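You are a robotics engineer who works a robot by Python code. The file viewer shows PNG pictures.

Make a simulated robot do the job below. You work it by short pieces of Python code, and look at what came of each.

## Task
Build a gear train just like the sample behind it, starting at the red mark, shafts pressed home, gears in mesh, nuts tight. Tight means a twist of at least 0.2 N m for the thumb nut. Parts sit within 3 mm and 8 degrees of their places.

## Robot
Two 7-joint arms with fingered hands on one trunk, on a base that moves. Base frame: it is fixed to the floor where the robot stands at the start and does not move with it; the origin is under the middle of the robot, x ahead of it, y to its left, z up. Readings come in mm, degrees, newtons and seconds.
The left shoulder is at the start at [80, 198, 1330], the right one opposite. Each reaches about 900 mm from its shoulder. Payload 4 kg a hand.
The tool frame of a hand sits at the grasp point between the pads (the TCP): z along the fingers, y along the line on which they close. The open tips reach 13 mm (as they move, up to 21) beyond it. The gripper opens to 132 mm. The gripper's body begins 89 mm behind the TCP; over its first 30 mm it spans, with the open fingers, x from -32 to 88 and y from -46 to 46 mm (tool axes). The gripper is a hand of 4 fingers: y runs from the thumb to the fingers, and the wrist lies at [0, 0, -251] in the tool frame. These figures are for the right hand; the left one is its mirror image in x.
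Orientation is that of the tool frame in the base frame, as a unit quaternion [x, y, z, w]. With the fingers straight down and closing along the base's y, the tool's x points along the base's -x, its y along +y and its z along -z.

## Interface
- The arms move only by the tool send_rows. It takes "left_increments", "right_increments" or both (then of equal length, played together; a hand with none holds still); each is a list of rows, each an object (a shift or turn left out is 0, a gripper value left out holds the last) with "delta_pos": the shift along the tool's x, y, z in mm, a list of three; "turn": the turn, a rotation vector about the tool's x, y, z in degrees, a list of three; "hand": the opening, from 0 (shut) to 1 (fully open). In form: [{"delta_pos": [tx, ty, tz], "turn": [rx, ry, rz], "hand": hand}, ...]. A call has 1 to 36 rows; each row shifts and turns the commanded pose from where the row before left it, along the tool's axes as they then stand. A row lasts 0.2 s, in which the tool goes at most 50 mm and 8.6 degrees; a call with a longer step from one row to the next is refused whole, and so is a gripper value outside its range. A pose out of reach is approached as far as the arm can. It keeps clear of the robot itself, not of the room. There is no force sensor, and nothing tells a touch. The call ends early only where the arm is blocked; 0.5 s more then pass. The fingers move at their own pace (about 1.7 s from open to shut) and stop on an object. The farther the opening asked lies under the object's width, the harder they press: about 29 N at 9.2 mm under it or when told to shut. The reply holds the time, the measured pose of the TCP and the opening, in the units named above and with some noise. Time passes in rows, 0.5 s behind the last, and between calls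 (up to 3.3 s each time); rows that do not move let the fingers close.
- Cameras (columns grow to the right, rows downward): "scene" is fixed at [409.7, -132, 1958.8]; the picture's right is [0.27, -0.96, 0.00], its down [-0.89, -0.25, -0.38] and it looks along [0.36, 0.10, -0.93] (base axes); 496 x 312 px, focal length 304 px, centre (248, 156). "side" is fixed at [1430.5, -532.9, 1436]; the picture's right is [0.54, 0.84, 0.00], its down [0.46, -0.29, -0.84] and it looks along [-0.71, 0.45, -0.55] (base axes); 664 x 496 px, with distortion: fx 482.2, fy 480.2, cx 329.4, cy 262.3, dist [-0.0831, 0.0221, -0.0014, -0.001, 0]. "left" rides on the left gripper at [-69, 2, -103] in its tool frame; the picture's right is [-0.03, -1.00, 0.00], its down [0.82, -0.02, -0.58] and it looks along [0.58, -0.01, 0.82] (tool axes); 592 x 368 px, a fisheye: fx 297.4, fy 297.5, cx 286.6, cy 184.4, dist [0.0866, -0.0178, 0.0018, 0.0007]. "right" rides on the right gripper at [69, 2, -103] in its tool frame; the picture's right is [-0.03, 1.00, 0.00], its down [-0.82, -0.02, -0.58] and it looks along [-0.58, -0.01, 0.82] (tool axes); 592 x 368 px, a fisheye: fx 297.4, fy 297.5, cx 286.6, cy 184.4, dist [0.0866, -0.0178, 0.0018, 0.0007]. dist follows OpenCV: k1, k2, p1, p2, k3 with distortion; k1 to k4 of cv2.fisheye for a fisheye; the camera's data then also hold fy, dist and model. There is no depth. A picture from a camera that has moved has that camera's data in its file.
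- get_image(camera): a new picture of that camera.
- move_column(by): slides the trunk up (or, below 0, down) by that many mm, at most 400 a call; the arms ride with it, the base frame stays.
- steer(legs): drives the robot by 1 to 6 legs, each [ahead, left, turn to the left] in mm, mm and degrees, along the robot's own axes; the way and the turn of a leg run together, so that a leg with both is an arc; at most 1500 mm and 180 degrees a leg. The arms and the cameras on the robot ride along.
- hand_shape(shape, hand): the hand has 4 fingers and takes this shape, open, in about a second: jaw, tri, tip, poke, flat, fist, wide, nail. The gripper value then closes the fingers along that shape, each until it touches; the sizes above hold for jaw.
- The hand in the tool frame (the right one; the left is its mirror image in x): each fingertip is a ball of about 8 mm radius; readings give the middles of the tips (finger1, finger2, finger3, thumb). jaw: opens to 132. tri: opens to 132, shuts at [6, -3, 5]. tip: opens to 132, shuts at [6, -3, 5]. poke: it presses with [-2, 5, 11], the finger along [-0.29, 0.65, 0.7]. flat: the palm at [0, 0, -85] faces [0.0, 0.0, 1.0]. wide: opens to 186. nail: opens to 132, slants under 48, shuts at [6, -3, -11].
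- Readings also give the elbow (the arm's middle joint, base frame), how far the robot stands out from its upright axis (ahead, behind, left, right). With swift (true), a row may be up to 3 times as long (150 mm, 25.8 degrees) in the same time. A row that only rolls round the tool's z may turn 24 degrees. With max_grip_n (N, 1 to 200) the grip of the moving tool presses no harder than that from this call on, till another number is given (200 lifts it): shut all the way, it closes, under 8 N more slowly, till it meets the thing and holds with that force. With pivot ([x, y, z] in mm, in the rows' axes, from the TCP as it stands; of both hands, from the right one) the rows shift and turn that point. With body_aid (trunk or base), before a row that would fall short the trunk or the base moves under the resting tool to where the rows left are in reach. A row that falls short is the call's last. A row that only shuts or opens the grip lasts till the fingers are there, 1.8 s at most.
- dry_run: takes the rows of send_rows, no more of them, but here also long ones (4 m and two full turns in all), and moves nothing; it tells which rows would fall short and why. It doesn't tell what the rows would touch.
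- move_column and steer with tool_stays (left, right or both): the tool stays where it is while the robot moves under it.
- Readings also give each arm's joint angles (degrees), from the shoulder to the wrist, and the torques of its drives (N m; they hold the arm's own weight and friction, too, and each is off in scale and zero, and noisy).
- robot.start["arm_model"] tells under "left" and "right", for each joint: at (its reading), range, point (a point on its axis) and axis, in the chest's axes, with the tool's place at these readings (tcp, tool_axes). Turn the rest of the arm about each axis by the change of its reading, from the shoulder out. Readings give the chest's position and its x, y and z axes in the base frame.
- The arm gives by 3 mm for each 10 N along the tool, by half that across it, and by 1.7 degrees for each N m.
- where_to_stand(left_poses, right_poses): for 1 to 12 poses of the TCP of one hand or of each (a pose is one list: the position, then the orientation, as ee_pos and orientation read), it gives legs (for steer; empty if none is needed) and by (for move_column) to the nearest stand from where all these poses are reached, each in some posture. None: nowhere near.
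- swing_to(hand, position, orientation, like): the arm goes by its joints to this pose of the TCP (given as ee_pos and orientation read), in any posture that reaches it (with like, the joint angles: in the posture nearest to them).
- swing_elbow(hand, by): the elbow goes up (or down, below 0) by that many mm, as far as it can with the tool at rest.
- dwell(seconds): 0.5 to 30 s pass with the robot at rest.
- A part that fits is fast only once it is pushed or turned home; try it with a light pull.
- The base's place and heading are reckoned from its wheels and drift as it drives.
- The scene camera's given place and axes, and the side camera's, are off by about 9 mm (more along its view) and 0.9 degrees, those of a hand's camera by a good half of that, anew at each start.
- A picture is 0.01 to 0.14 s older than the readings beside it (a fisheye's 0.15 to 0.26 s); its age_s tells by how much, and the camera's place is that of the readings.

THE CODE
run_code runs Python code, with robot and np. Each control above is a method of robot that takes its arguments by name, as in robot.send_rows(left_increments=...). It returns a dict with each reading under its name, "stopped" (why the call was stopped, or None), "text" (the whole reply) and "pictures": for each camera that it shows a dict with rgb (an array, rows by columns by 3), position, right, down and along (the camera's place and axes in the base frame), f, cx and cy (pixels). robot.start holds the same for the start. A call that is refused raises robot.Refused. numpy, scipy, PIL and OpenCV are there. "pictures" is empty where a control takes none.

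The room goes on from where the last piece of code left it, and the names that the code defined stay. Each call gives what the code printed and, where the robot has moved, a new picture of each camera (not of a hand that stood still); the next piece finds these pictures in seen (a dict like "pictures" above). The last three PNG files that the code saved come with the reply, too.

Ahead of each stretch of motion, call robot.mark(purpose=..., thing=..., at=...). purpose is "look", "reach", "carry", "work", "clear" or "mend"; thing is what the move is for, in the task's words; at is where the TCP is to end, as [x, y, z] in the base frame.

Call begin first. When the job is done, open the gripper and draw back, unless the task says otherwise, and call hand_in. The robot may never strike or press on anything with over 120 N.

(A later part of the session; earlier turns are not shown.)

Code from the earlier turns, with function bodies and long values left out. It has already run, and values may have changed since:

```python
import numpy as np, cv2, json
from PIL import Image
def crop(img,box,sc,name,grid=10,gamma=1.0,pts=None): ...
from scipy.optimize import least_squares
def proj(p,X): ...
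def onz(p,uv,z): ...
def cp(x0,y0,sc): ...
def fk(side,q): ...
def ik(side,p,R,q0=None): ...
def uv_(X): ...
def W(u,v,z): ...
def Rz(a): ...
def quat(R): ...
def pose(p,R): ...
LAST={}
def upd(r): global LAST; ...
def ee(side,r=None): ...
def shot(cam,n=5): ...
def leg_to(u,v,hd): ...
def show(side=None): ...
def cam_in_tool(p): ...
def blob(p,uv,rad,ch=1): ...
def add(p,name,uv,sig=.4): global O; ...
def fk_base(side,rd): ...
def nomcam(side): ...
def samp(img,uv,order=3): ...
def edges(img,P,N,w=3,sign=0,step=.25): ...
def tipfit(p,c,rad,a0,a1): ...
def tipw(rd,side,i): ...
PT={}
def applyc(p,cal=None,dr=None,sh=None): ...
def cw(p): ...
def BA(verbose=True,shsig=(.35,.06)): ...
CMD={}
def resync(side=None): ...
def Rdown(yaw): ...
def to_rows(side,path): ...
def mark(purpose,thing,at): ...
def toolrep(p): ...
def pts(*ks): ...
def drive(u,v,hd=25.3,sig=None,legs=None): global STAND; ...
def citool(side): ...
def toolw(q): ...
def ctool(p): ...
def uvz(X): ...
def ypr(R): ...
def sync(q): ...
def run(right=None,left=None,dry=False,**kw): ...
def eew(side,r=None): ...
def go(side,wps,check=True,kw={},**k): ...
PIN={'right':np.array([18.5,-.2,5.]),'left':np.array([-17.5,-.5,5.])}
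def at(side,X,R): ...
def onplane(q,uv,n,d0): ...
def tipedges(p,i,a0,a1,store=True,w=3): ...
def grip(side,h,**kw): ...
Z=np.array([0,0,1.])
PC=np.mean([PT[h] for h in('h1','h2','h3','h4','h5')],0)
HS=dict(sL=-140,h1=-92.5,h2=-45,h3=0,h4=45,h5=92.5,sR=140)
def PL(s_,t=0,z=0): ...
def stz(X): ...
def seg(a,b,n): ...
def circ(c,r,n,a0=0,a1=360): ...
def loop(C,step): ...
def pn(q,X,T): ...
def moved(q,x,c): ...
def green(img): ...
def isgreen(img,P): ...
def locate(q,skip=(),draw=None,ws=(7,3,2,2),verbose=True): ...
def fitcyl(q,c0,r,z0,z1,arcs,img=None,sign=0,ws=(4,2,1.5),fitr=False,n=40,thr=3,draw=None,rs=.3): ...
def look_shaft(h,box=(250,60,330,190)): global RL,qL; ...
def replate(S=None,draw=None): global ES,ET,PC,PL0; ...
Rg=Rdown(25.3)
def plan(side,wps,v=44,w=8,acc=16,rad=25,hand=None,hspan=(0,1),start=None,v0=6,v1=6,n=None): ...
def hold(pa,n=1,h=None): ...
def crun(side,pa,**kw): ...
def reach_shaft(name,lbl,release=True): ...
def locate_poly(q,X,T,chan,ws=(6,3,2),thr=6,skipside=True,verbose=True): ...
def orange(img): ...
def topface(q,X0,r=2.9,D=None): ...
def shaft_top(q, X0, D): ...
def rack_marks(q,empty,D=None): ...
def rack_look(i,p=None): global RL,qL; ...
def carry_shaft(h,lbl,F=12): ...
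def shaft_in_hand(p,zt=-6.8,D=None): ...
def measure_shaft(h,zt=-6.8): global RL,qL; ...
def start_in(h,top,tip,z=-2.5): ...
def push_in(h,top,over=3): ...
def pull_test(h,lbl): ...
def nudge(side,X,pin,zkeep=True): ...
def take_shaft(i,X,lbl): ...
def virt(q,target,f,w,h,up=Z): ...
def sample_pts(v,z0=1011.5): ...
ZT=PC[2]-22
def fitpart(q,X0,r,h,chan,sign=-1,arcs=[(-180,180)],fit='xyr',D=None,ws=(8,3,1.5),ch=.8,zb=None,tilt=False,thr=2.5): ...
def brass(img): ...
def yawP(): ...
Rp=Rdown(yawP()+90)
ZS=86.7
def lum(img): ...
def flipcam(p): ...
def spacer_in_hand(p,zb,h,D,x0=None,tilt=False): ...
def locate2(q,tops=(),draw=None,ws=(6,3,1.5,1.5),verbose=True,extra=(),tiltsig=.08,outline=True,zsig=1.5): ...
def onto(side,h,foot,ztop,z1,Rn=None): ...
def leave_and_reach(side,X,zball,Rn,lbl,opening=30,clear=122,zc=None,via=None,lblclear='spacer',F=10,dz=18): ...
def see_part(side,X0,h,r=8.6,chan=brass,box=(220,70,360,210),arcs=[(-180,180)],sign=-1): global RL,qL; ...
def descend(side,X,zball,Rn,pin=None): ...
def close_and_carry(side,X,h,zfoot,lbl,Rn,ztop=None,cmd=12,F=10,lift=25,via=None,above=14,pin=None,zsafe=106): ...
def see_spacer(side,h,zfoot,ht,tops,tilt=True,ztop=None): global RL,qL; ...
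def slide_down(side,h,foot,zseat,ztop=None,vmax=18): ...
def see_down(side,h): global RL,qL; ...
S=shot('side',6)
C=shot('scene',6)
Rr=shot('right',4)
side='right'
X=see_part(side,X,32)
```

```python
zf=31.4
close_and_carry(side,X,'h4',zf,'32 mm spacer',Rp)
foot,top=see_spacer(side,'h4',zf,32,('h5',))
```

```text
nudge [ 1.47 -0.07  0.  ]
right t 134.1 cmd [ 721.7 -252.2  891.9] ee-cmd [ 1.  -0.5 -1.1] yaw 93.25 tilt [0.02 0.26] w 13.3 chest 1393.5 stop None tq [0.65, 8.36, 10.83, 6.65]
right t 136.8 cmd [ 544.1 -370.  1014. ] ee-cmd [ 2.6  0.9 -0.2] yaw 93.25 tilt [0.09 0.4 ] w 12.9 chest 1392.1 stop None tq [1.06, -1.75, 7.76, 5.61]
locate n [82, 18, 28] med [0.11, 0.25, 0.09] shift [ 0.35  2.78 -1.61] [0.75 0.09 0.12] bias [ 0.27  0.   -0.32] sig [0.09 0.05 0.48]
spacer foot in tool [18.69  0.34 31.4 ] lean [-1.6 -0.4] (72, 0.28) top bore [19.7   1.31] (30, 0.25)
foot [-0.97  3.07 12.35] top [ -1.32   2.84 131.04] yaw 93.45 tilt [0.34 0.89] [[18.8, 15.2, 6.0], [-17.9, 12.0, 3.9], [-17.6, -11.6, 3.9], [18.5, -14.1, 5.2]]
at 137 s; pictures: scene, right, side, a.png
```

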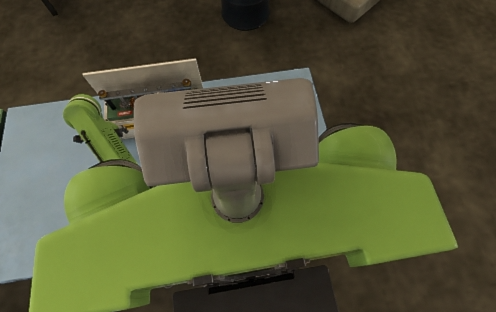

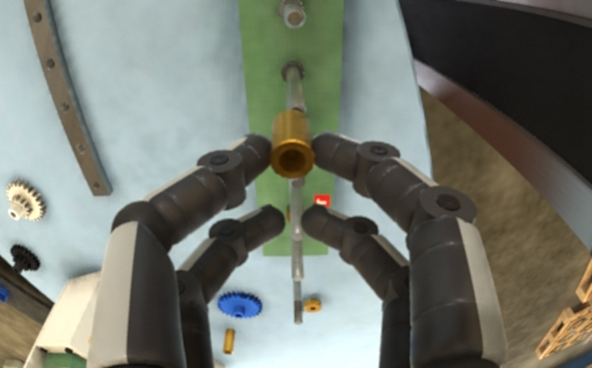

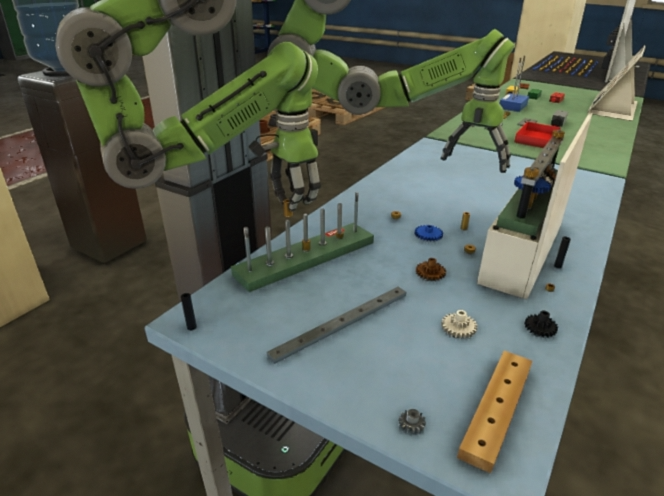

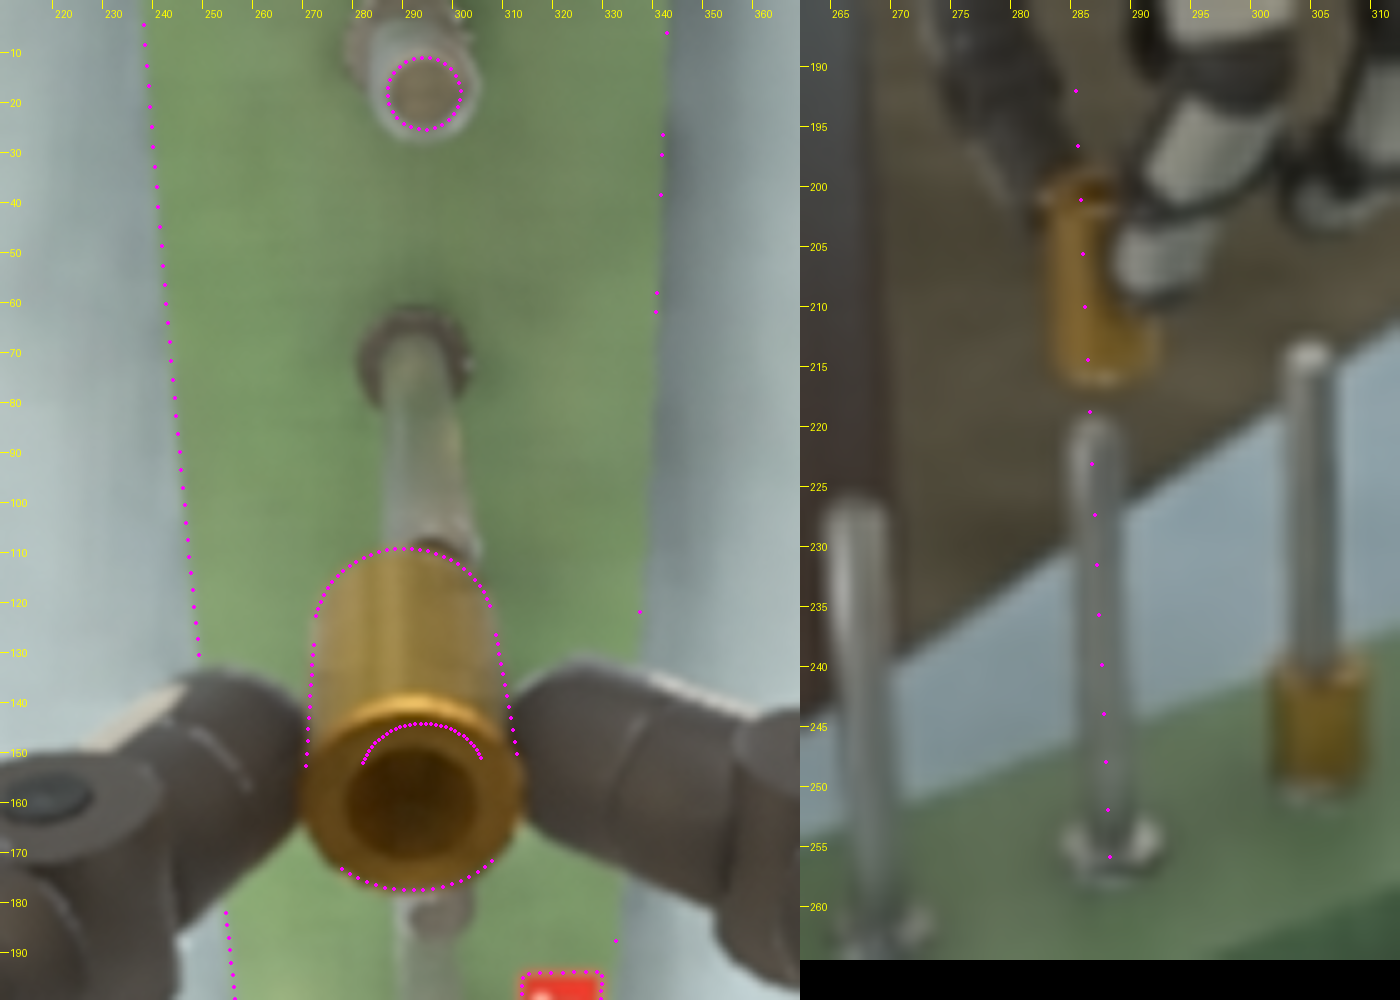

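```python
onto(side,'h4',foot,ZS,3.0)
foot,top=see_spacer(side,'h4',zf,32,('h5',))
```

```text
right t 138.3 cmd [ 544.2 -370.9 1003.3] ee-cmd [-1.1  2.  -0.1] yaw 93.25 tilt [0.09 0.4 ] w 12.6 chest 1392.1 stop None tq [0.52, -1.43, 7.28, 6.0]
locate n [91, 10, 28] med [0.07, 0.23, 0.11] shift [-0.18  3.08 -1.62] [ 0.43  0.07 -0.01] bias [ 0.46 -0.01 -0.12] sig [0.07 0.04 0.45]
spacer foot in tool [18.58  0.85 31.4 ] lean [-1.1  1.6] (72, 0.27) top bore [18.42  0.05] (27, 0.13)
foot [-0.33 -0.86  3.9 ] top [-5.6000e-01  1.0000e-01  1.2258e+02] yaw 93.42 tilt [0.17 0.68] [[17.6, 14.4, 4.7], [-17.8, 10.4, 3.0], [-18.1, -10.0, 3.2], [18.5, -14.1, 5.2]]
at 138 s; pictures: scene, right, side, a.png
```

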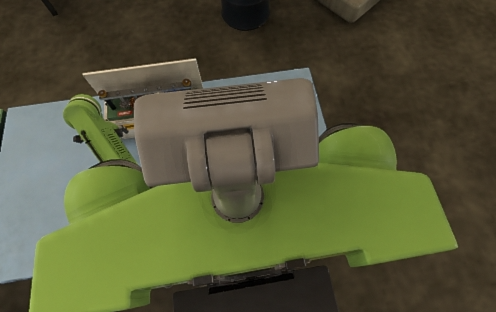

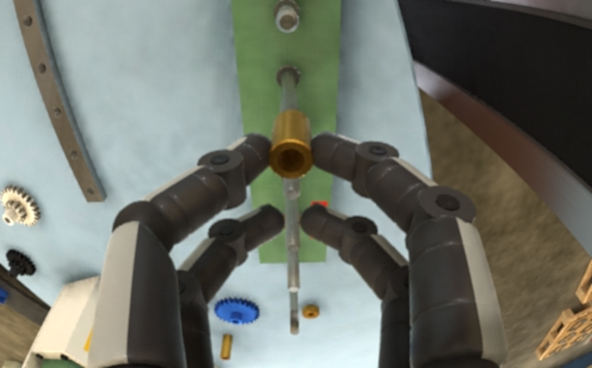

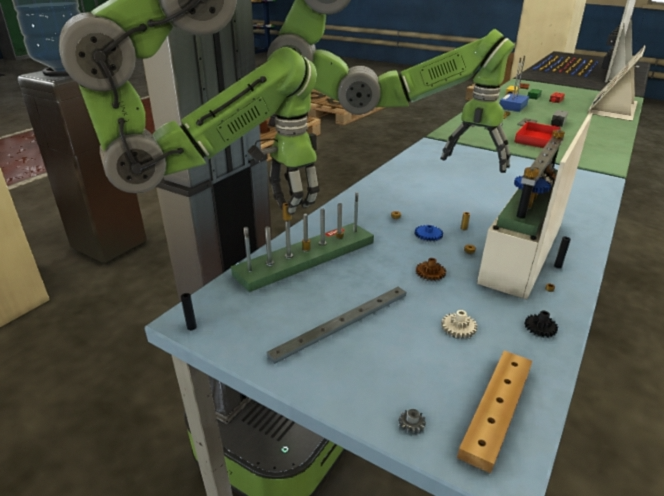

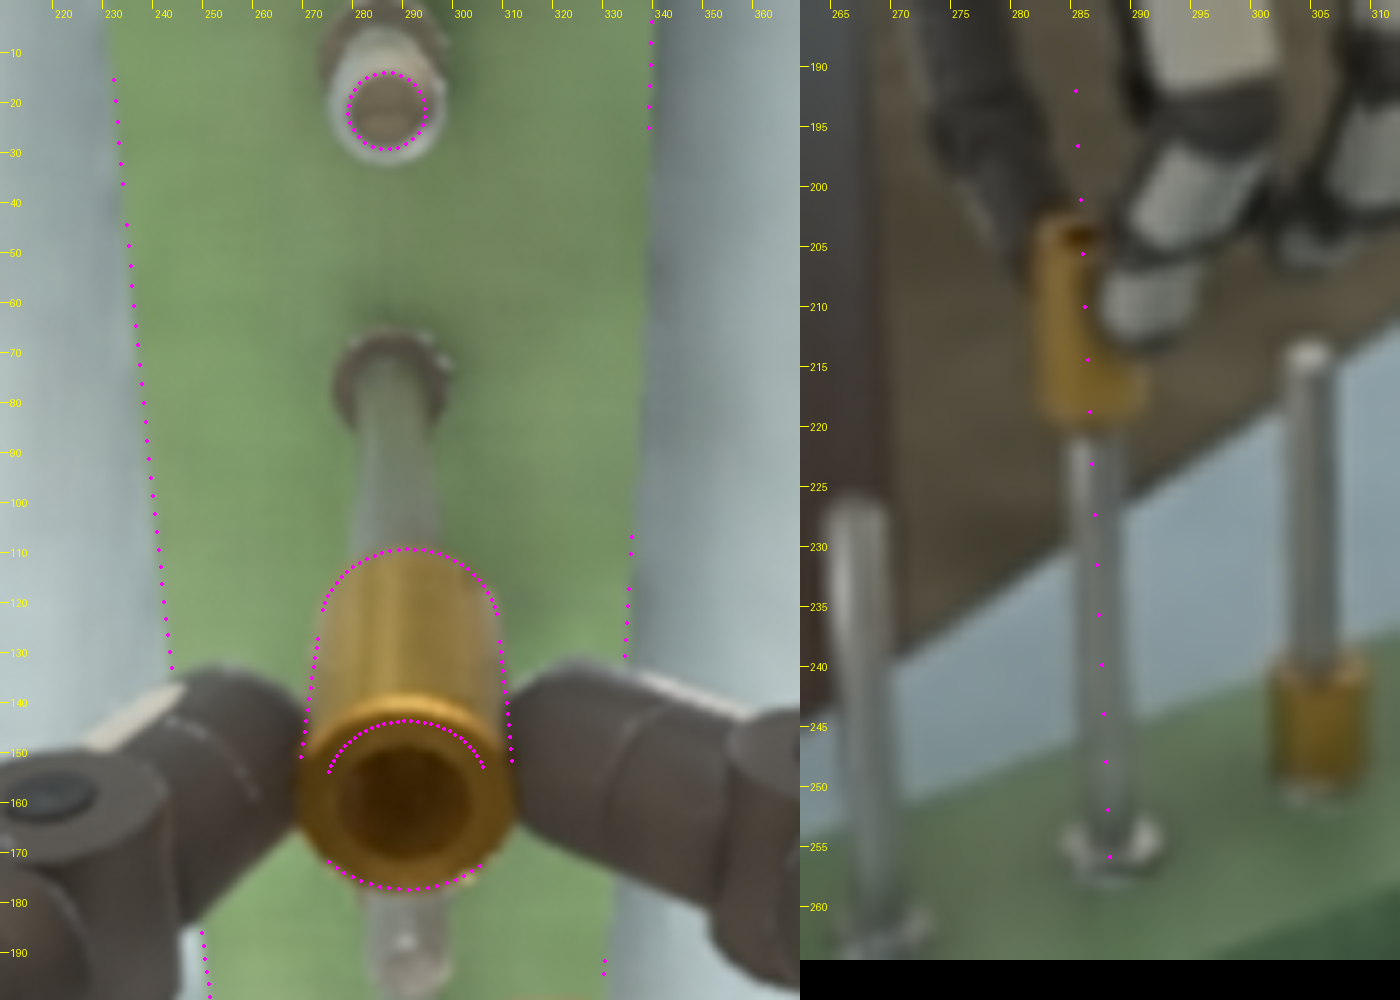

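```python
slide_down(side,'h4',foot,5.5)
see_down(side,'h4')
```

```text
right t 140.8 cmd [ 544.9 -371.5  918.2] ee-cmd [-1.2  0.6  1.4] yaw 93.25 tilt [0.09 0.4 ] w 12.6 chest 1392.1 stop None tq [0.55, -1.4, 5.85, 6.72]
[[17.6, 15.0, 5.9], [-17.8, 13.7, 4.8], [-17.7, -12.8, 5.4], [17.9, -14.7, 5.0]]
at 141 s; pictures: scene, right, side, a.png
```

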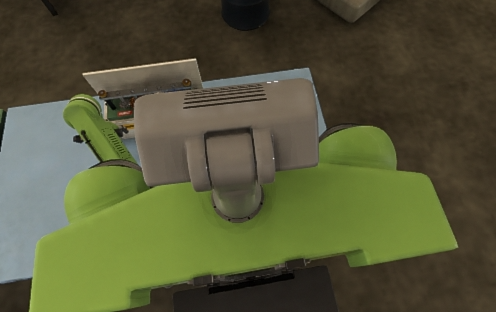

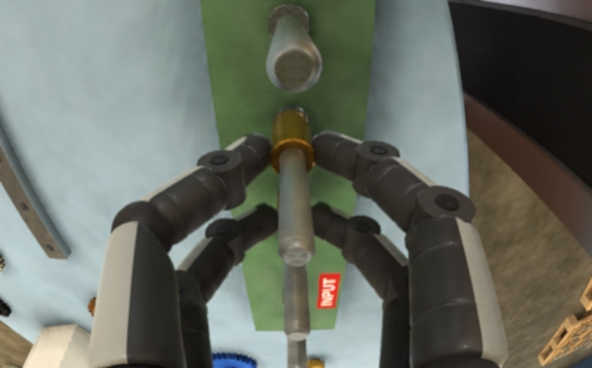

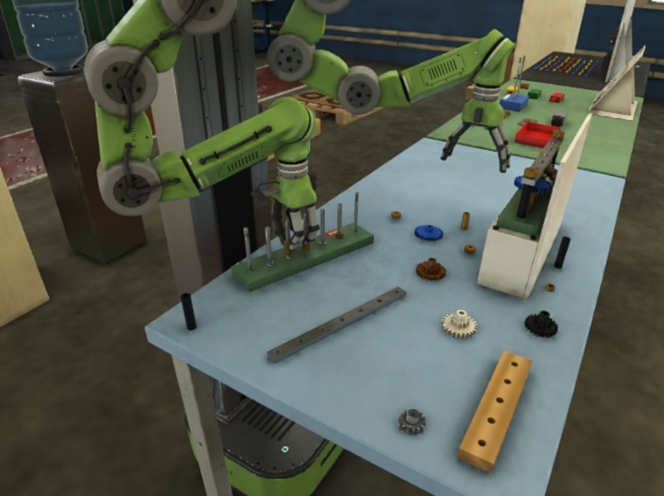

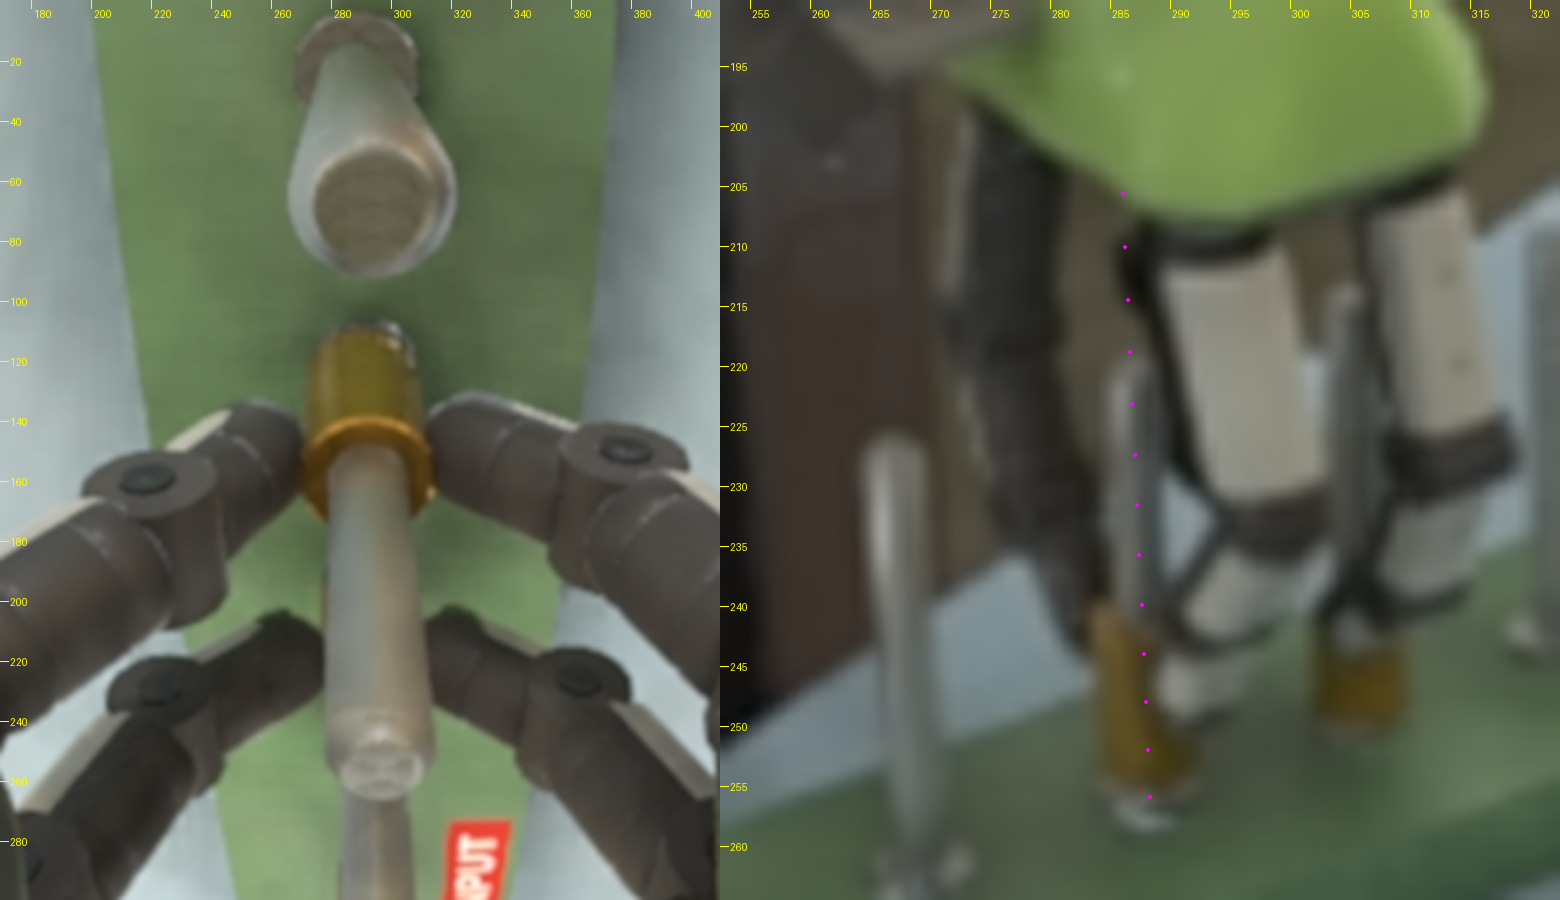

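```python
def paths_leave(side,X,zball,Rn,opening=30,clear=122,via=None,dz=18,pin=None):
    p,R=CMD[side]; pin=PIN[side] if pin is None else pin; hv=np.r_[X[:2],zball+dz]-Rn@pin; up=np.r_[p[:2],max(PC[2]+clear,p[2]+8)]
    d=hv-up; d[2]=0; L=np.linalg.norm(d); d/=L
    wps=[(up,R,30)]+(via if via is not None else [(up+d*min(90,.5*L),R),(np.r_[(hv-d*15)[:2],max(hv[2]+25,930)],Rn)])+[(hv,Rn)]
    return [(p,R,opening/132)]+plan(side,wps,rad=14),up,hv
print(uvz(CMD['left'][0]),ypr(CMD['left'][1]),uvz(eew('left')[0]))
p,R=CMD['right']; 
for yaw in (93.7,70,115):
    Rn=Rdown(yaw)
    via=[(W(640,-250,PC[2]+124),None),(W(700,-150,PC[2]+118),Rn),(W(800,-20,955),Rn)]
    pa,up,hv=paths_leave('right',PT['sp40'],ZT+38,Rn,via=via)
    for park in [(600,200,1020),(740,230,1010)]:
        pl=plan('left',[(W(*park),CMD['left'][1])],v=30)
        print(yaw,park,len(pa),uvz(hv),run(right=hold(pa),left=pl,dry=True))
```

```text
[ 785.   62. 1012.] yaw 115.30 tilt [-0.  0.] [ 786.2   61.4 1012.6]
93.7 (600, 200, 1020) 17 [815.6  -4.  920.9] right hand would fall short: row 17 (row 17: the arm is stretched; short by 10.0 mm and 0.0 degrees; the last pose is in reach with the trunk moved by -400.0 mm; with body_aid the robot looks for a place from which the rows are in reach)
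93.7 (740, 230, 1010) 17 [815.6  -4.  920.9] right hand would fall short: row 17 (row 17: the arm is stretched; short by 10.0 mm and 0.0 degrees; the last pose is in reach with the trunk moved by -400.0 mm; with body_aid the robot looks for a place from which the rows are in reach)
70 (600, 200, 1020) 17 [822.1  -8.3 920.9] right hand would fall short: row 17 (row 17: the arm is stretched; short by 10.0 mm and 0.0 degrees; the last pose is in reach with the trunk moved by -400.0 mm; with body_aid the robot looks for a place from which the rows are in reach)
70 (740, 230, 1010) 17 [822.1  -8.3 920.9] right hand would fall short: row 17 (row 17: the arm is stretched; short by 10.0 mm and 0.0 degrees; the last pose is in reach with the trunk moved by -400.0 mm; with body_aid the robot looks for a place from which the rows are in reach)
115 (600, 200, 1020) 17 [808.7  -2.6 920.9] right hand would fall short: row 17 (row 17: the arm is stretched; short by 6.0 mm and 0.0 degrees; the last pose is in reach with the trunk moved by -400.0 mm; with body_aid the robot looks for a place from which the rows are in reach)
115 (740, 230, 1010) 17 [808.7  -2.6 920.9] right hand would fall short: row 17 (row 17: the arm is stretched; short by 6.0 mm and 0.0 degrees; the last pose is in reach with the trunk moved by -400.0 mm; with body_aid the robot looks for a place from which the rows are in reach)
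at 141 s; pictures: scene, side
```

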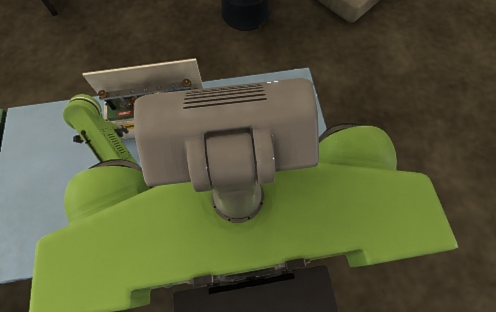

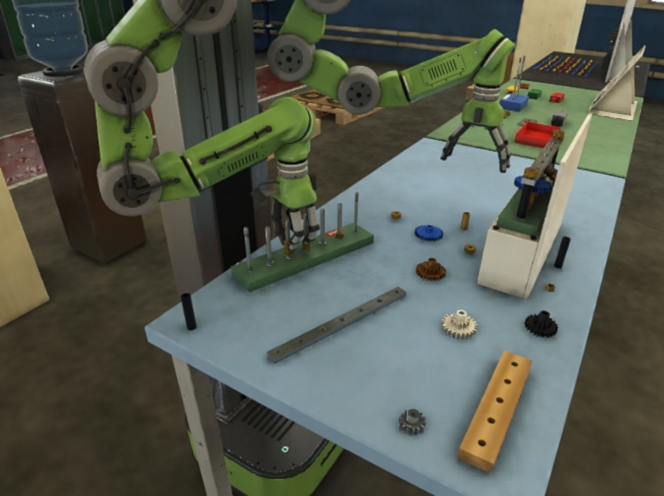

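```python
PINL=np.array([-18.,0,5])
Xs=PT['sp40']; hvL=np.r_[Xs[:2],ZT+38+18]-Rp@PINL
pl=plan('left',[(hvL+30*Z,Rp),(hvL,Rp)])
print(run(left=pl,dry=True))
g=hvL-18*Z; h5=PL(HS['h5'],0,0)-Rp@np.r_[PINL[:2],0]; h5[2]=PC[2]+ZS+14+42.5
pl2=plan('left',[(hvL+30*Z,Rp),(g,Rp),(g+30*Z,Rp),(W(640,-330,h5[2]),Rp),(h5,Rp),(h5-98*Z,Rp)],v=48,acc=40)
pr=plan('right',[(CMD['right'][0]+90*Z,None),(W(900,-620,1000),Rg),(W(915,-639,920),Rg)])
print(len(pl2),run(left=pl2,right=pr,dry=True))
print(robot.start['arm_model']['left'])
```

```text
every row is in reach
18 left hand would fall short: row 15, 16 (row 15: the arm would meet the other arm; short by 6.0 mm and 0.0 degrees; no clear posture reaches the last pose from here; it does with the base 71.0 mm ahead and -71.0 to the left; it does with the tool turned by [2.0, -30.0, 0.0] degrees about the base axes; with body_aid the robot looks for a place from which the rows are in reach)
{'at': [-13.1, -52.92, 95.11, 75.57, 107.06, 162.57, -149.84], 'range': [[-107.0, 107.0], [-66.0, 124.0], [-26.0, 95.0], [2.0, 147.0], [-164.0, 164.0], [-164.0, 164.0], [-172.0, 172.0]], 'point': [[78.9, 197.7, 100.2], [79.0, 197.7, 0.2], [-51.4, 228.0, -101.2], [84.5, 196.4, -201.3], [185.0, 173.0, -187.6], [363.8, 131.4, -90.9], [363.8, 131.4, -160.9]], 'axis': [[-0.0007, 0.0001, 1.0], [-0.2266, -0.974, -0.0001], [-0.2266, -0.974, -0.0001], [-0.2266, -0.974, -0.0001], [-0.8616, 0.2005, -0.4663], [-0.7494, 0.4352, 0.4991], [-0.0011, 0.0005, 1.0]], 'slides': [False, False, False, False, False, False, False], 'tcp': [364.0, 131.3, -342.2], 'tool_axes': [[-1.0, -0.0002, -0.0011], [-0.0002, 1.0, -0.0005], [0.0011, -0.0005, -1.0]]}
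at 141 s; pictures: scene, side
```

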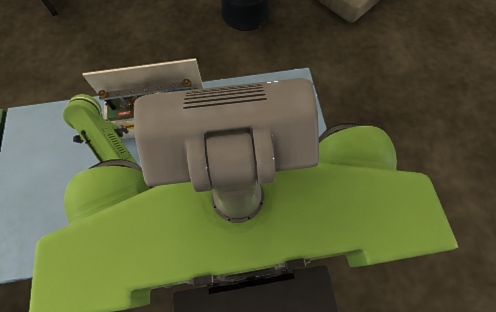

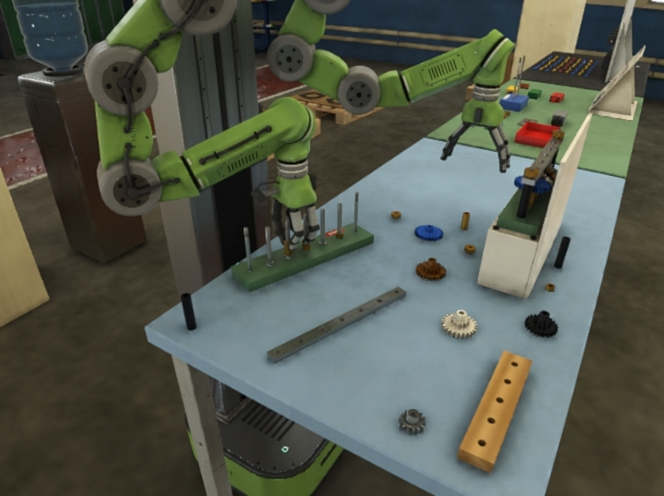

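```python
side='right'
via=[(W(640,-430,PC[2]+124),None),(W(920,-615,945),Rp)]
leave_and_reach('right',PT['grey'],ZT+18.5,Rp,'grey gear',via=via)
RL=shot(side); qL=cw(RL)
crop(RL['f32'],(220,50,370,200),7,'a.png',grid=10,gamma=.8,pts=proj(qL,np.r_[circ(np.r_[PT['grey'][:2],ZT+22],9,24)[0],circ(np.r_[PT['grey'][:2],ZT+10],20,48)[0]]))
```

```text
right t 146.1 cmd [ 941.6 -622.   901.4] ee-cmd [-2.5  1.8  2.2] yaw 93.65 tilt [-0.32 -0.74] w 29.7 chest 1391.9 stop None tq [0.41, 14.03, 12.82, 6.38]
at 146 s; pictures: scene, right, side, a.png
```

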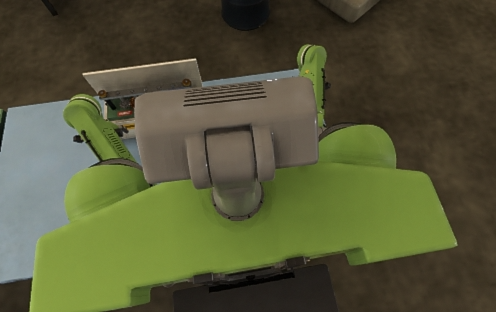

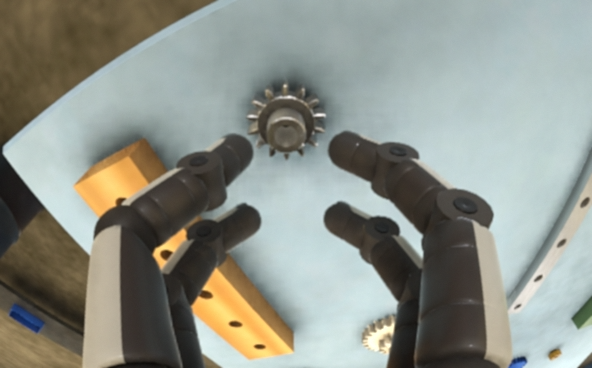

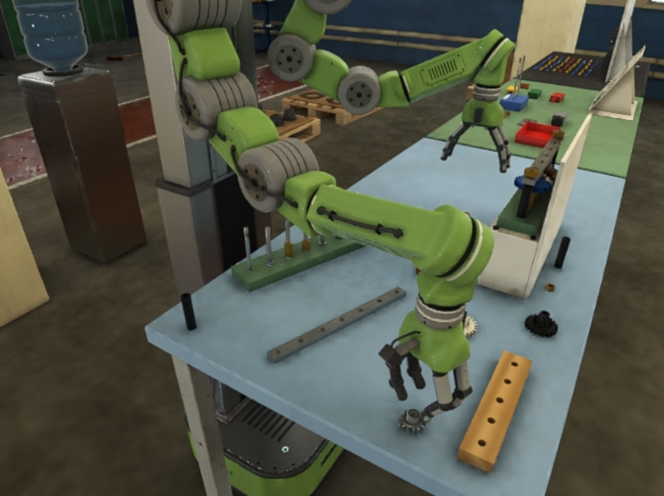

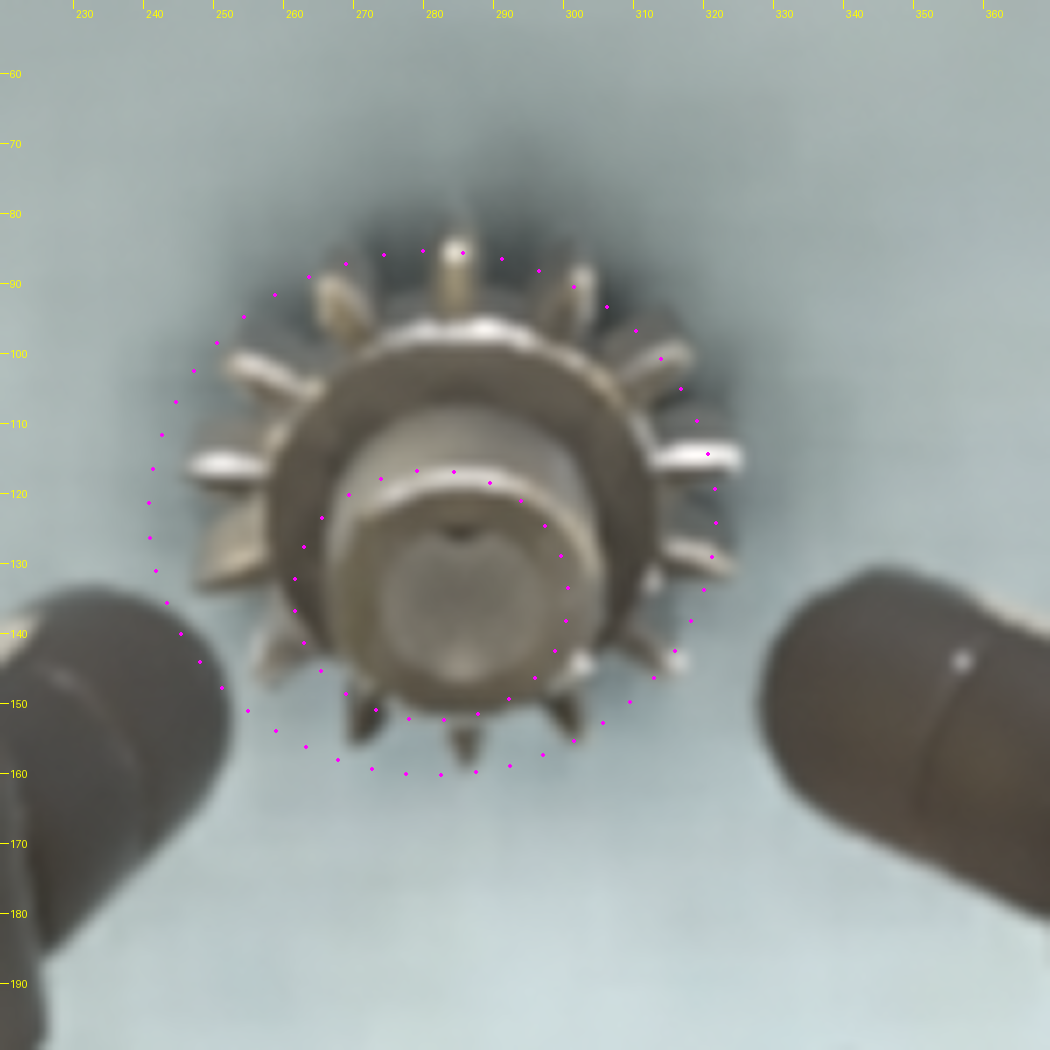

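```python
def fitteeth(q,px,N,z,c0,rt=None,ax=None):
    X=np.atleast_2d(onz(q,np.array(px,float),z)); c=X[:,:2].mean(0) if c0 is None else np.array(c0[:2],float)
    for it in range(3):
        a=np.arctan2(*(X[:,:2]-c).T[::-1]); ph=np.angle(np.exp(1j*N*a).sum())/N; k=np.round((a-ph)*N/2/np.pi); r0=np.linalg.norm(X[:,:2]-c,axis=1).mean()
        M=lambda x:np.c_[x[0]+x[3]*np.cos(x[2]+k*2*np.pi/N),x[1]+x[3]*np.sin(x[2]+k*2*np.pi/N)]
        r=least_squares(lambda x:np.r_[(M(x)-X[:,:2]).ravel(),[] if rt is None else (x[3]-rt)*1.],np.r_[c,ph,r0],loss='soft_l1',f_scale=.3); c=r.x[:2]
    return np.r_[c,z],np.degrees(r.x[2]),r.x[3],np.sqrt(np.mean(r.fun[:2*len(X)]**2))
def fitrings(q,c0,rings,img=None,ws=(3,1.5,1.5),D=None,thr=2,verbose=True,csig=20):
    """concentric level circles: (r,rsig,z,zsig,[(a0,a1)..],sign); angles from the direction to the camera"""
    img=q['f32'] if img is None else img; n=len(rings); x=np.r_[c0[:2],[g[0] for g in rings],[g[2] for g in rings]]; x0=x.copy(); sg=np.r_[csig,csig,[g[1] for g in rings],[g[3] for g in rings]]
    d=q['position'][:2]-x[:2]; ac=np.arctan2(d[1],d[0])
    A=[np.radians(np.concatenate([np.linspace(a0,a1,max(3,int(abs(a1-a0)/5))) for a0,a1 in g[4]]))+ac for g in rings]; K=np.concatenate([np.full(len(a),k) for k,a in enumerate(A)]); a=np.concatenate(A); nn=np.c_[np.cos(a),np.sin(a)]
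    XX=lambda x_,dr=0:np.c_[x_[:2]+(x_[2:2+n][K]+dr)[:,None]*nn,x_[2+n:][K]]
    for w in ws:
        P,N=pn(q,XX(x),np.c_[-nn[:,1],nn[:,0],0*a]); N*=np.sign((N*(proj(q,XX(x,.3))-P)).sum(1))[:,None]; E=P.copy(); st=np.zeros(len(P))
        for k,g in enumerate(rings): m=K==k; E[m],st[m]=edges(img if len(g)<7 else g[6],P[m],N[m],w=w+.5,sign=g[5])
        ok=st>thr; r=least_squares(lambda x_:np.r_[((proj(q,XX(x_))-E)*N).sum(1)[ok]/.3,(x_-x0)/sg],x,loss='cauchy',f_scale=1 if w<2.5 else 3); x=r.x
    e=np.abs(r.fun[:ok.sum()])*.3
    if verbose: print('rings r',x[2:2+n].round(2),'z',x[2+n:].round(2),'n',[int((K[ok]==k).sum()) for k in range(n)],'med',[round(float(np.median(e[K[ok]==k])),2) for k in range(n)])
    if D is not None: D.extend(proj(q,XX(x)))
    return x[:2],x[2:2+n],x[2+n:]
f=cp(220,50,7)
px=[f(*p) for p in [(455,243),(583,268),(688,348),(738,456),(732,572),(684,666),(580,742),(466,765),(355,742),(260,686),(197,583),(192,464),(230,357),(322,278)]]
c,ph,rt,e=fitteeth(qL,px,14,ZT+10,None); print(uvz(c),ph,rt,e)
D=[]; cc,rr,zz=fitrings(qL,c,[(14.2,1,ZT+10,.05,[(-110,-60),(60,110)],0),(5.4,.5,ZT+22,3,[(-170,-30),(30,170)],0),(9,.5,ZT+22,3,[(140,220)],0)],D=D,ws=(2,1.5,1.5)); print(uvz(np.r_[cc,0]),zz-ZT)
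p,R=toolw(qL); print(uvz(p),uvz(eew(side)[0]),R.T@(c-p))
crop(RL['f32'],(220,50,370,200),7,'a.png',grid=10,gamma=.8,pts=D)
```

```text
[ 932.3 -639.5  869.9] -9.088559256719446 19.74351219244167 0.23432379728579153
rings r [13.79  5.38 12.89] z [869.88 883.62 874.58] n [20, 56, 16] med [0.24, 0.12, 0.21]
[ 932.5 -639.1    0. ] [ 9.99992242 23.74093194 14.69882983]
[ 937.5 -621.3  904.1] [ 939.  -620.1  903.6] [18.41541058 -1.92569705 34.47753094]
at 146 s; pictures: a.png
```

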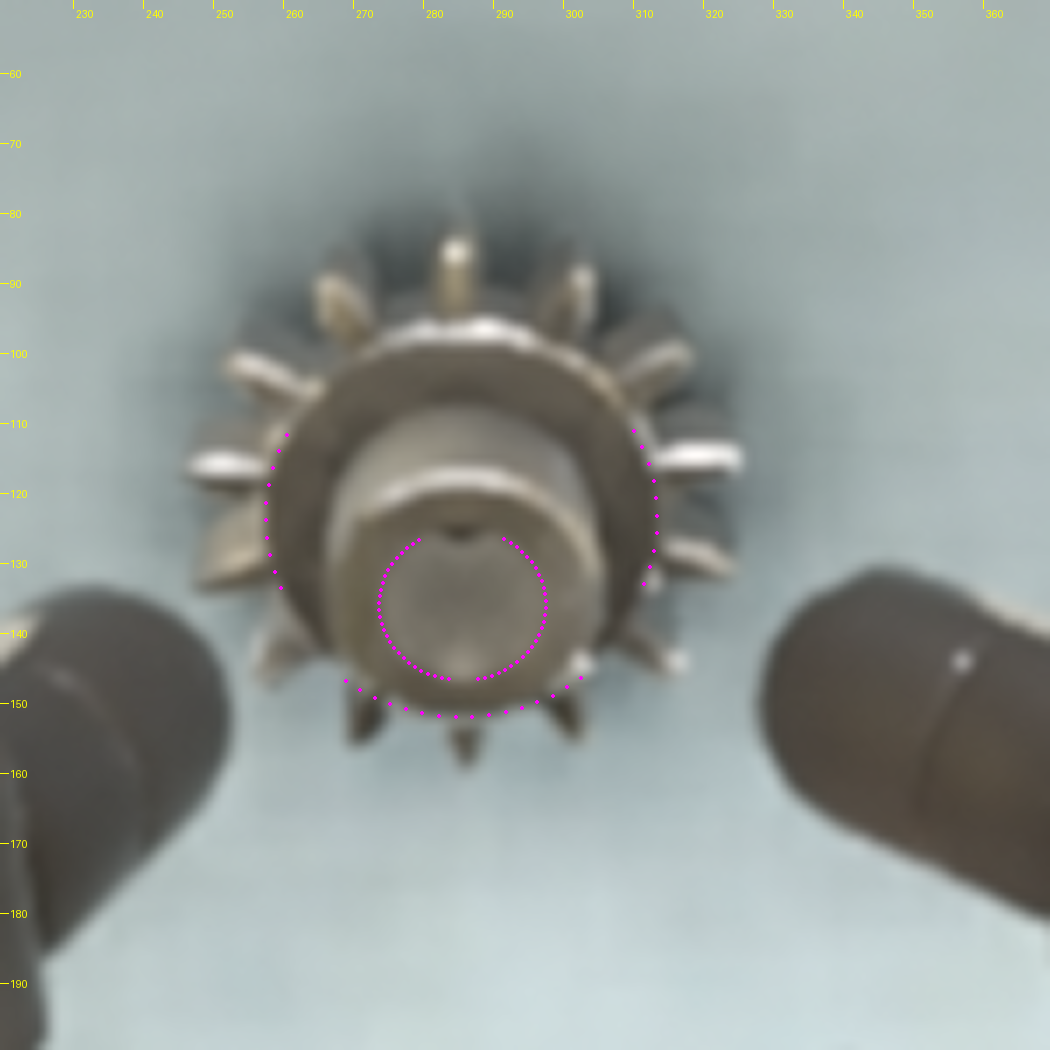

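```python
X=np.r_[.5*(c[:2]+cc),ZT]
descend(side,X,ZT+19.3,Rp)
RL=shot(side); qL=cw(RL); D=[]
cc,rr,zz=fitrings(qL,X,[(13.8,1,ZT+10,.05,[(-100,-50),(50,100)],0),(5.4,.5,ZT+23.5,3,[(-170,-30),(30,170)],0)],D=D,ws=(3,1.5,1.5)); p,R=toolw(qL); print(uvz(np.r_[cc,0]),zz-ZT,uvz(p),uvz(eew(side)[0]),R.T@(np.r_[cc,ZT]-p),ypr(R))
S=shot('side',8); c_=proj(cw(S),X)[0]
a=crop(RL['f32'],(220,60,370,210),6,None,grid=10,gamma=.8,pts=D); b=crop(S['f32'],(c_[0]-30,c_[1]-45,c_[0]+30,c_[1]+20),12,None,grid=5,gamma=.8)
def pair(a,b,name='a.png'):
    im=Image.new('RGB',(a.width+b.width,max(a.height,b.height))); im.paste(a,(0,0)); im.paste(b,(a.width,0)); im.save(name)
pair(a,b)
```

```text
right t 147.1 cmd [ 939.4 -621.6  884.2] ee-cmd [ 3.1  1.5 -1.5] yaw 93.81 tilt [0.02 0.26] w 29.7 chest 1392.0 stop None tq [0.27, 13.76, 12.6, 6.49]
rings r [12.22  6.21] z [869.88 881.1 ] n [20, 54] med [0.24, 0.63]
[ 932.6 -638.3    0. ] [10.00036528 21.22321464] [ 942.1 -620.7  882.1] [ 942.5 -620.1  882.7] [19.95036561  2.40890313 22.10936017] yaw 93.74 tilt [-0.    0.24]
at 147 s; pictures: scene, right, side, a.png
```

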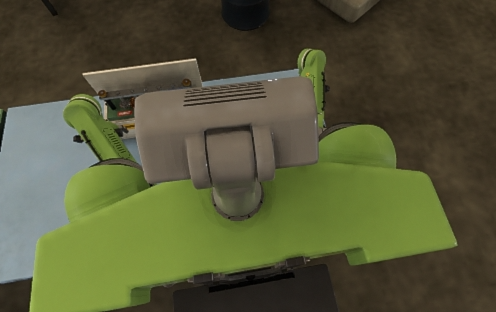

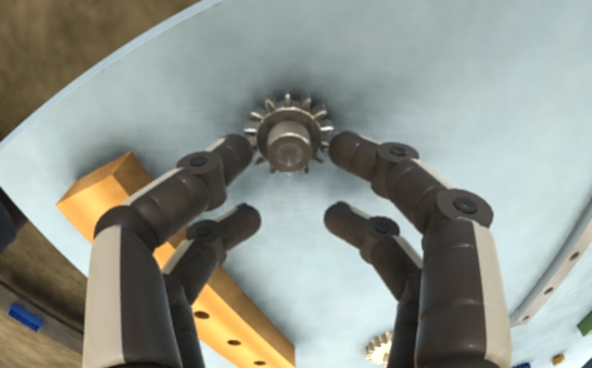

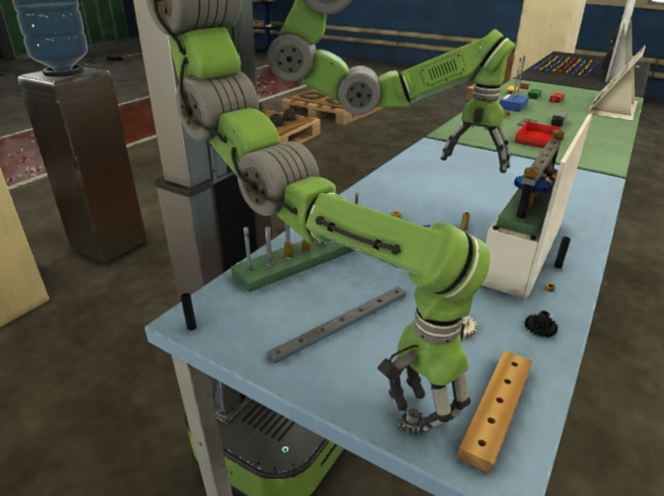

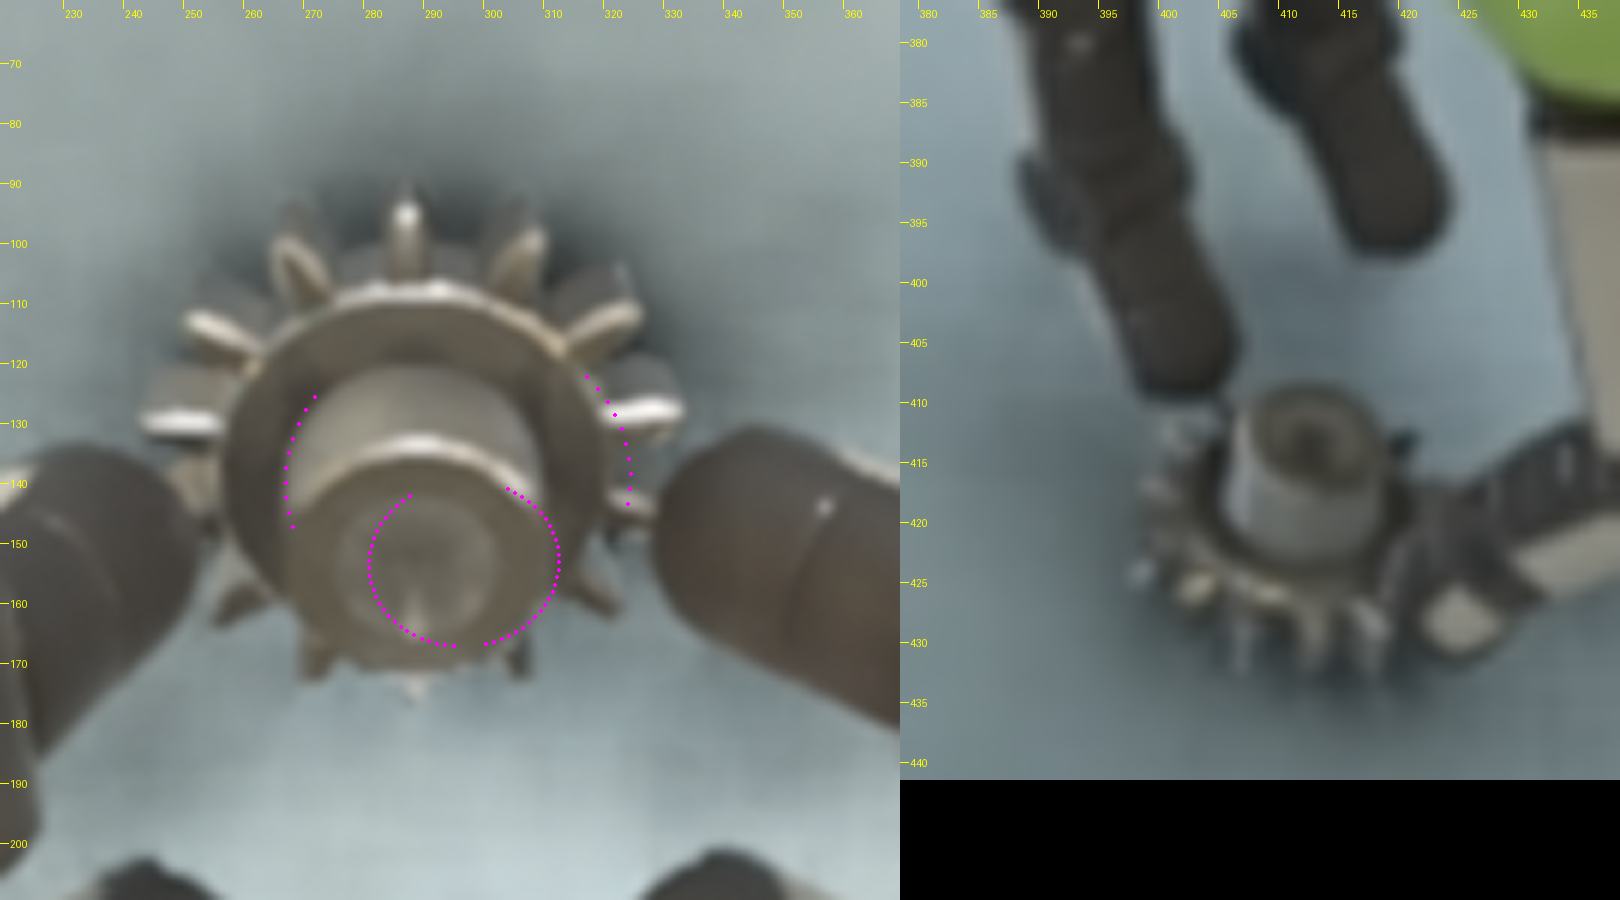

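```python
f=cp(220,60,6)
px=[f(*p) for p in [(407,205),(538,234),(640,311),(682,409),(622,611),(525,680),(418,696),(310,682),(213,626),(142,421),(189,317),(281,241)]]
for dz in (-3,0,3):
    c,ph,rt,e=fitteeth(qL,px,14,ZT+10+dz,None); D=[]
    cc,rr,zz=fitrings(qL,c,[(13.8,1,ZT+10+dz,.05,[(-100,-50),(50,100)],0),(5.4,.5,ZT+23.5+dz,3,[(-170,-30),(30,170)],0),(9,.5,ZT+10+dz,.05,[(-50,50)],0)],D=D,ws=(1.5,1.5))
    print(dz,uvz(c),round(ph,1),round(rt,2),round(e,2),'tool',(R.T@(c-p)).round(2),(R.T@(np.r_[cc,c[2]]-p)).round(2),zz-c[2])
crop(RL['f32'],(220,60,370,210),6,'a.png',grid=10,gamma=.8,pts=D)
```

```text
rings r [13.99  5.42  9.14] z [866.88 879.5  866.88] n [20, 56, 20] med [0.28, 0.12, 0.08]
-3 [ 935.5 -639.4  866.9] -9.2 19.77 0.2 tool [19.88 -0.67 15.1 ] [18.94 -0.75 15.11] [-1.20867491e-03  1.26177306e+01  1.58123948e-03]
rings r [13.61  5.28  8.91] z [869.88 882.16 869.88] n [20, 56, 20] med [0.14, 0.12, 0.07]
0 [ 934.9 -640.7  869.9] -9.2 19.26 0.19 tool [21.34 -0.68 12.1 ] [20.42 -0.75 12.1 ] [-1.98410857e-03  1.22785465e+01  2.06939985e-03]
rings r [13.2   5.11  8.39] z [872.88 885.46 872.88] n [20, 56, 20] med [0.31, 0.12, 0.08]
3 [ 934.4 -642.1  872.9] -9.2 18.75 0.19 tool [22.8  -0.68  9.09] [22.26 -0.76  9.1 ] [-4.90647649e-03  1.25821735e+01  4.68992831e-03]
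at 147 s; pictures: a.png
```

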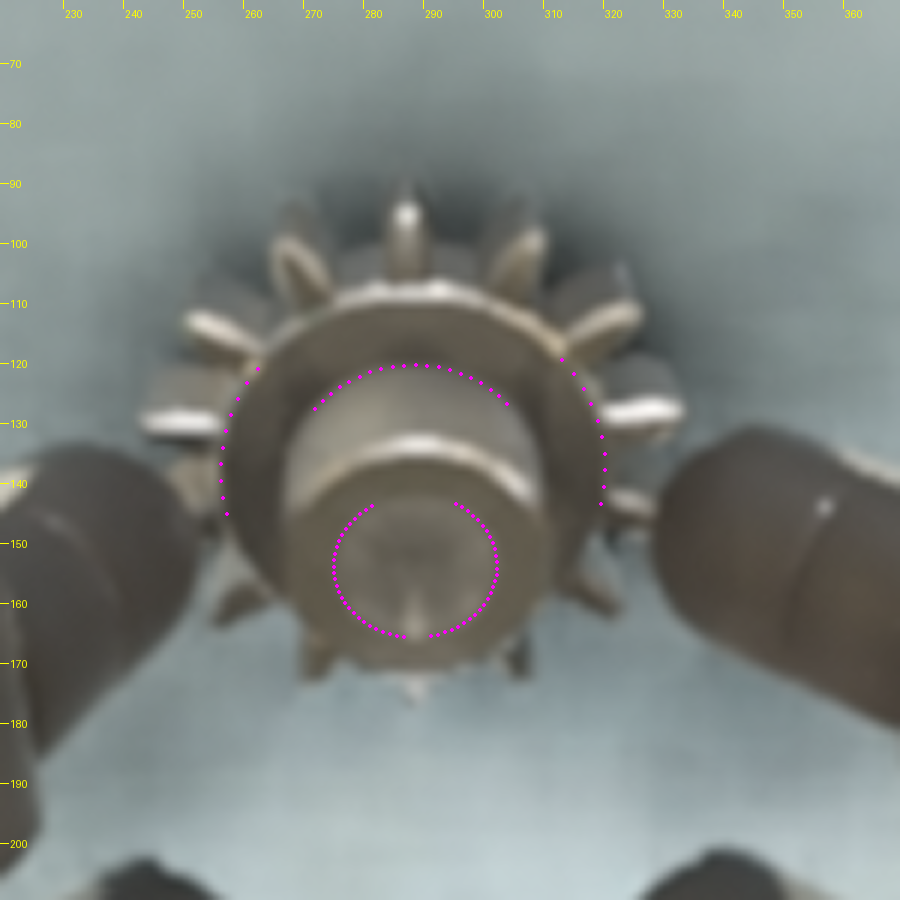

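```python
p,R=toolw(qL); X=p+R@np.array([19.3,-.3,24.3]); zf=24.3
close_and_carry(side,X,'h1',zf,'grey gear',Rp)
def view(side,h,tops,box=(210,0,370,200),sc=5,D=None,sbox=(-25,-70,25,10),ssc=12,loc=True):
    global RL,qL
    RL=shot(side); D=[] if D is None else D; qL=locate2(cw(RL),tops=tops,draw=D) if loc else cw(RL); p,R=toolw(qL)
    print('tool',stz(p).round(2),ypr(R),LAST[side+'_fingertips'])
    S=shot('side',8); c=proj(cw(S),PL(HS[h]))[0]
    pair(crop(RL['f32'],box,sc,None,grid=10,gamma=.8,pts=D),crop(S['f32'],(c[0]+sbox[0],c[1]+sbox[1],c[0]+sbox[2],c[1]+sbox[3]),ssc,None,grid=5,gamma=.8,pts=proj(cw(S),np.array([PL(HS[h],0,z) for z in range(0,160,10)]))))
view(side,'h1',('h2',))
```

```text
right t 148.2 cmd [ 939.4 -621.6  884.2] ee-cmd [ 2.8  0.7 -0.8] yaw 93.81 tilt [-0.04  0.11] w 17.3 chest 1391.9 stop None tq [0.35, 13.16, 11.49, 5.82]
right t 153.1 cmd [ 594.8 -242.2 1006.9] ee-cmd [ 3.8  0.4 -2.7] yaw 93.81 tilt [-0.04  0.11] w 12.7 chest 1396.1 stop None tq [0.45, 4.85, 11.05, 5.68]
locate n [42, 64, 28] med [0.14, 0.14, 0.07] shift [0.01 1.16 2.77] [0.09 0.09 0.17] bias [ 0.91  0.29 -0.15] sig [0.12 0.06 0.56]
tool [-112.89    4.36  125.34] yaw 93.91 tilt [-0.01  0.25] [[17.9, 14.2, 4.9], [-17.6, 14.1, 4.8], [-18.4, -13.2, 5.4], [18.1, -14.4, 5.4]]
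at 153 s; pictures: scene, right, side, a.png
```

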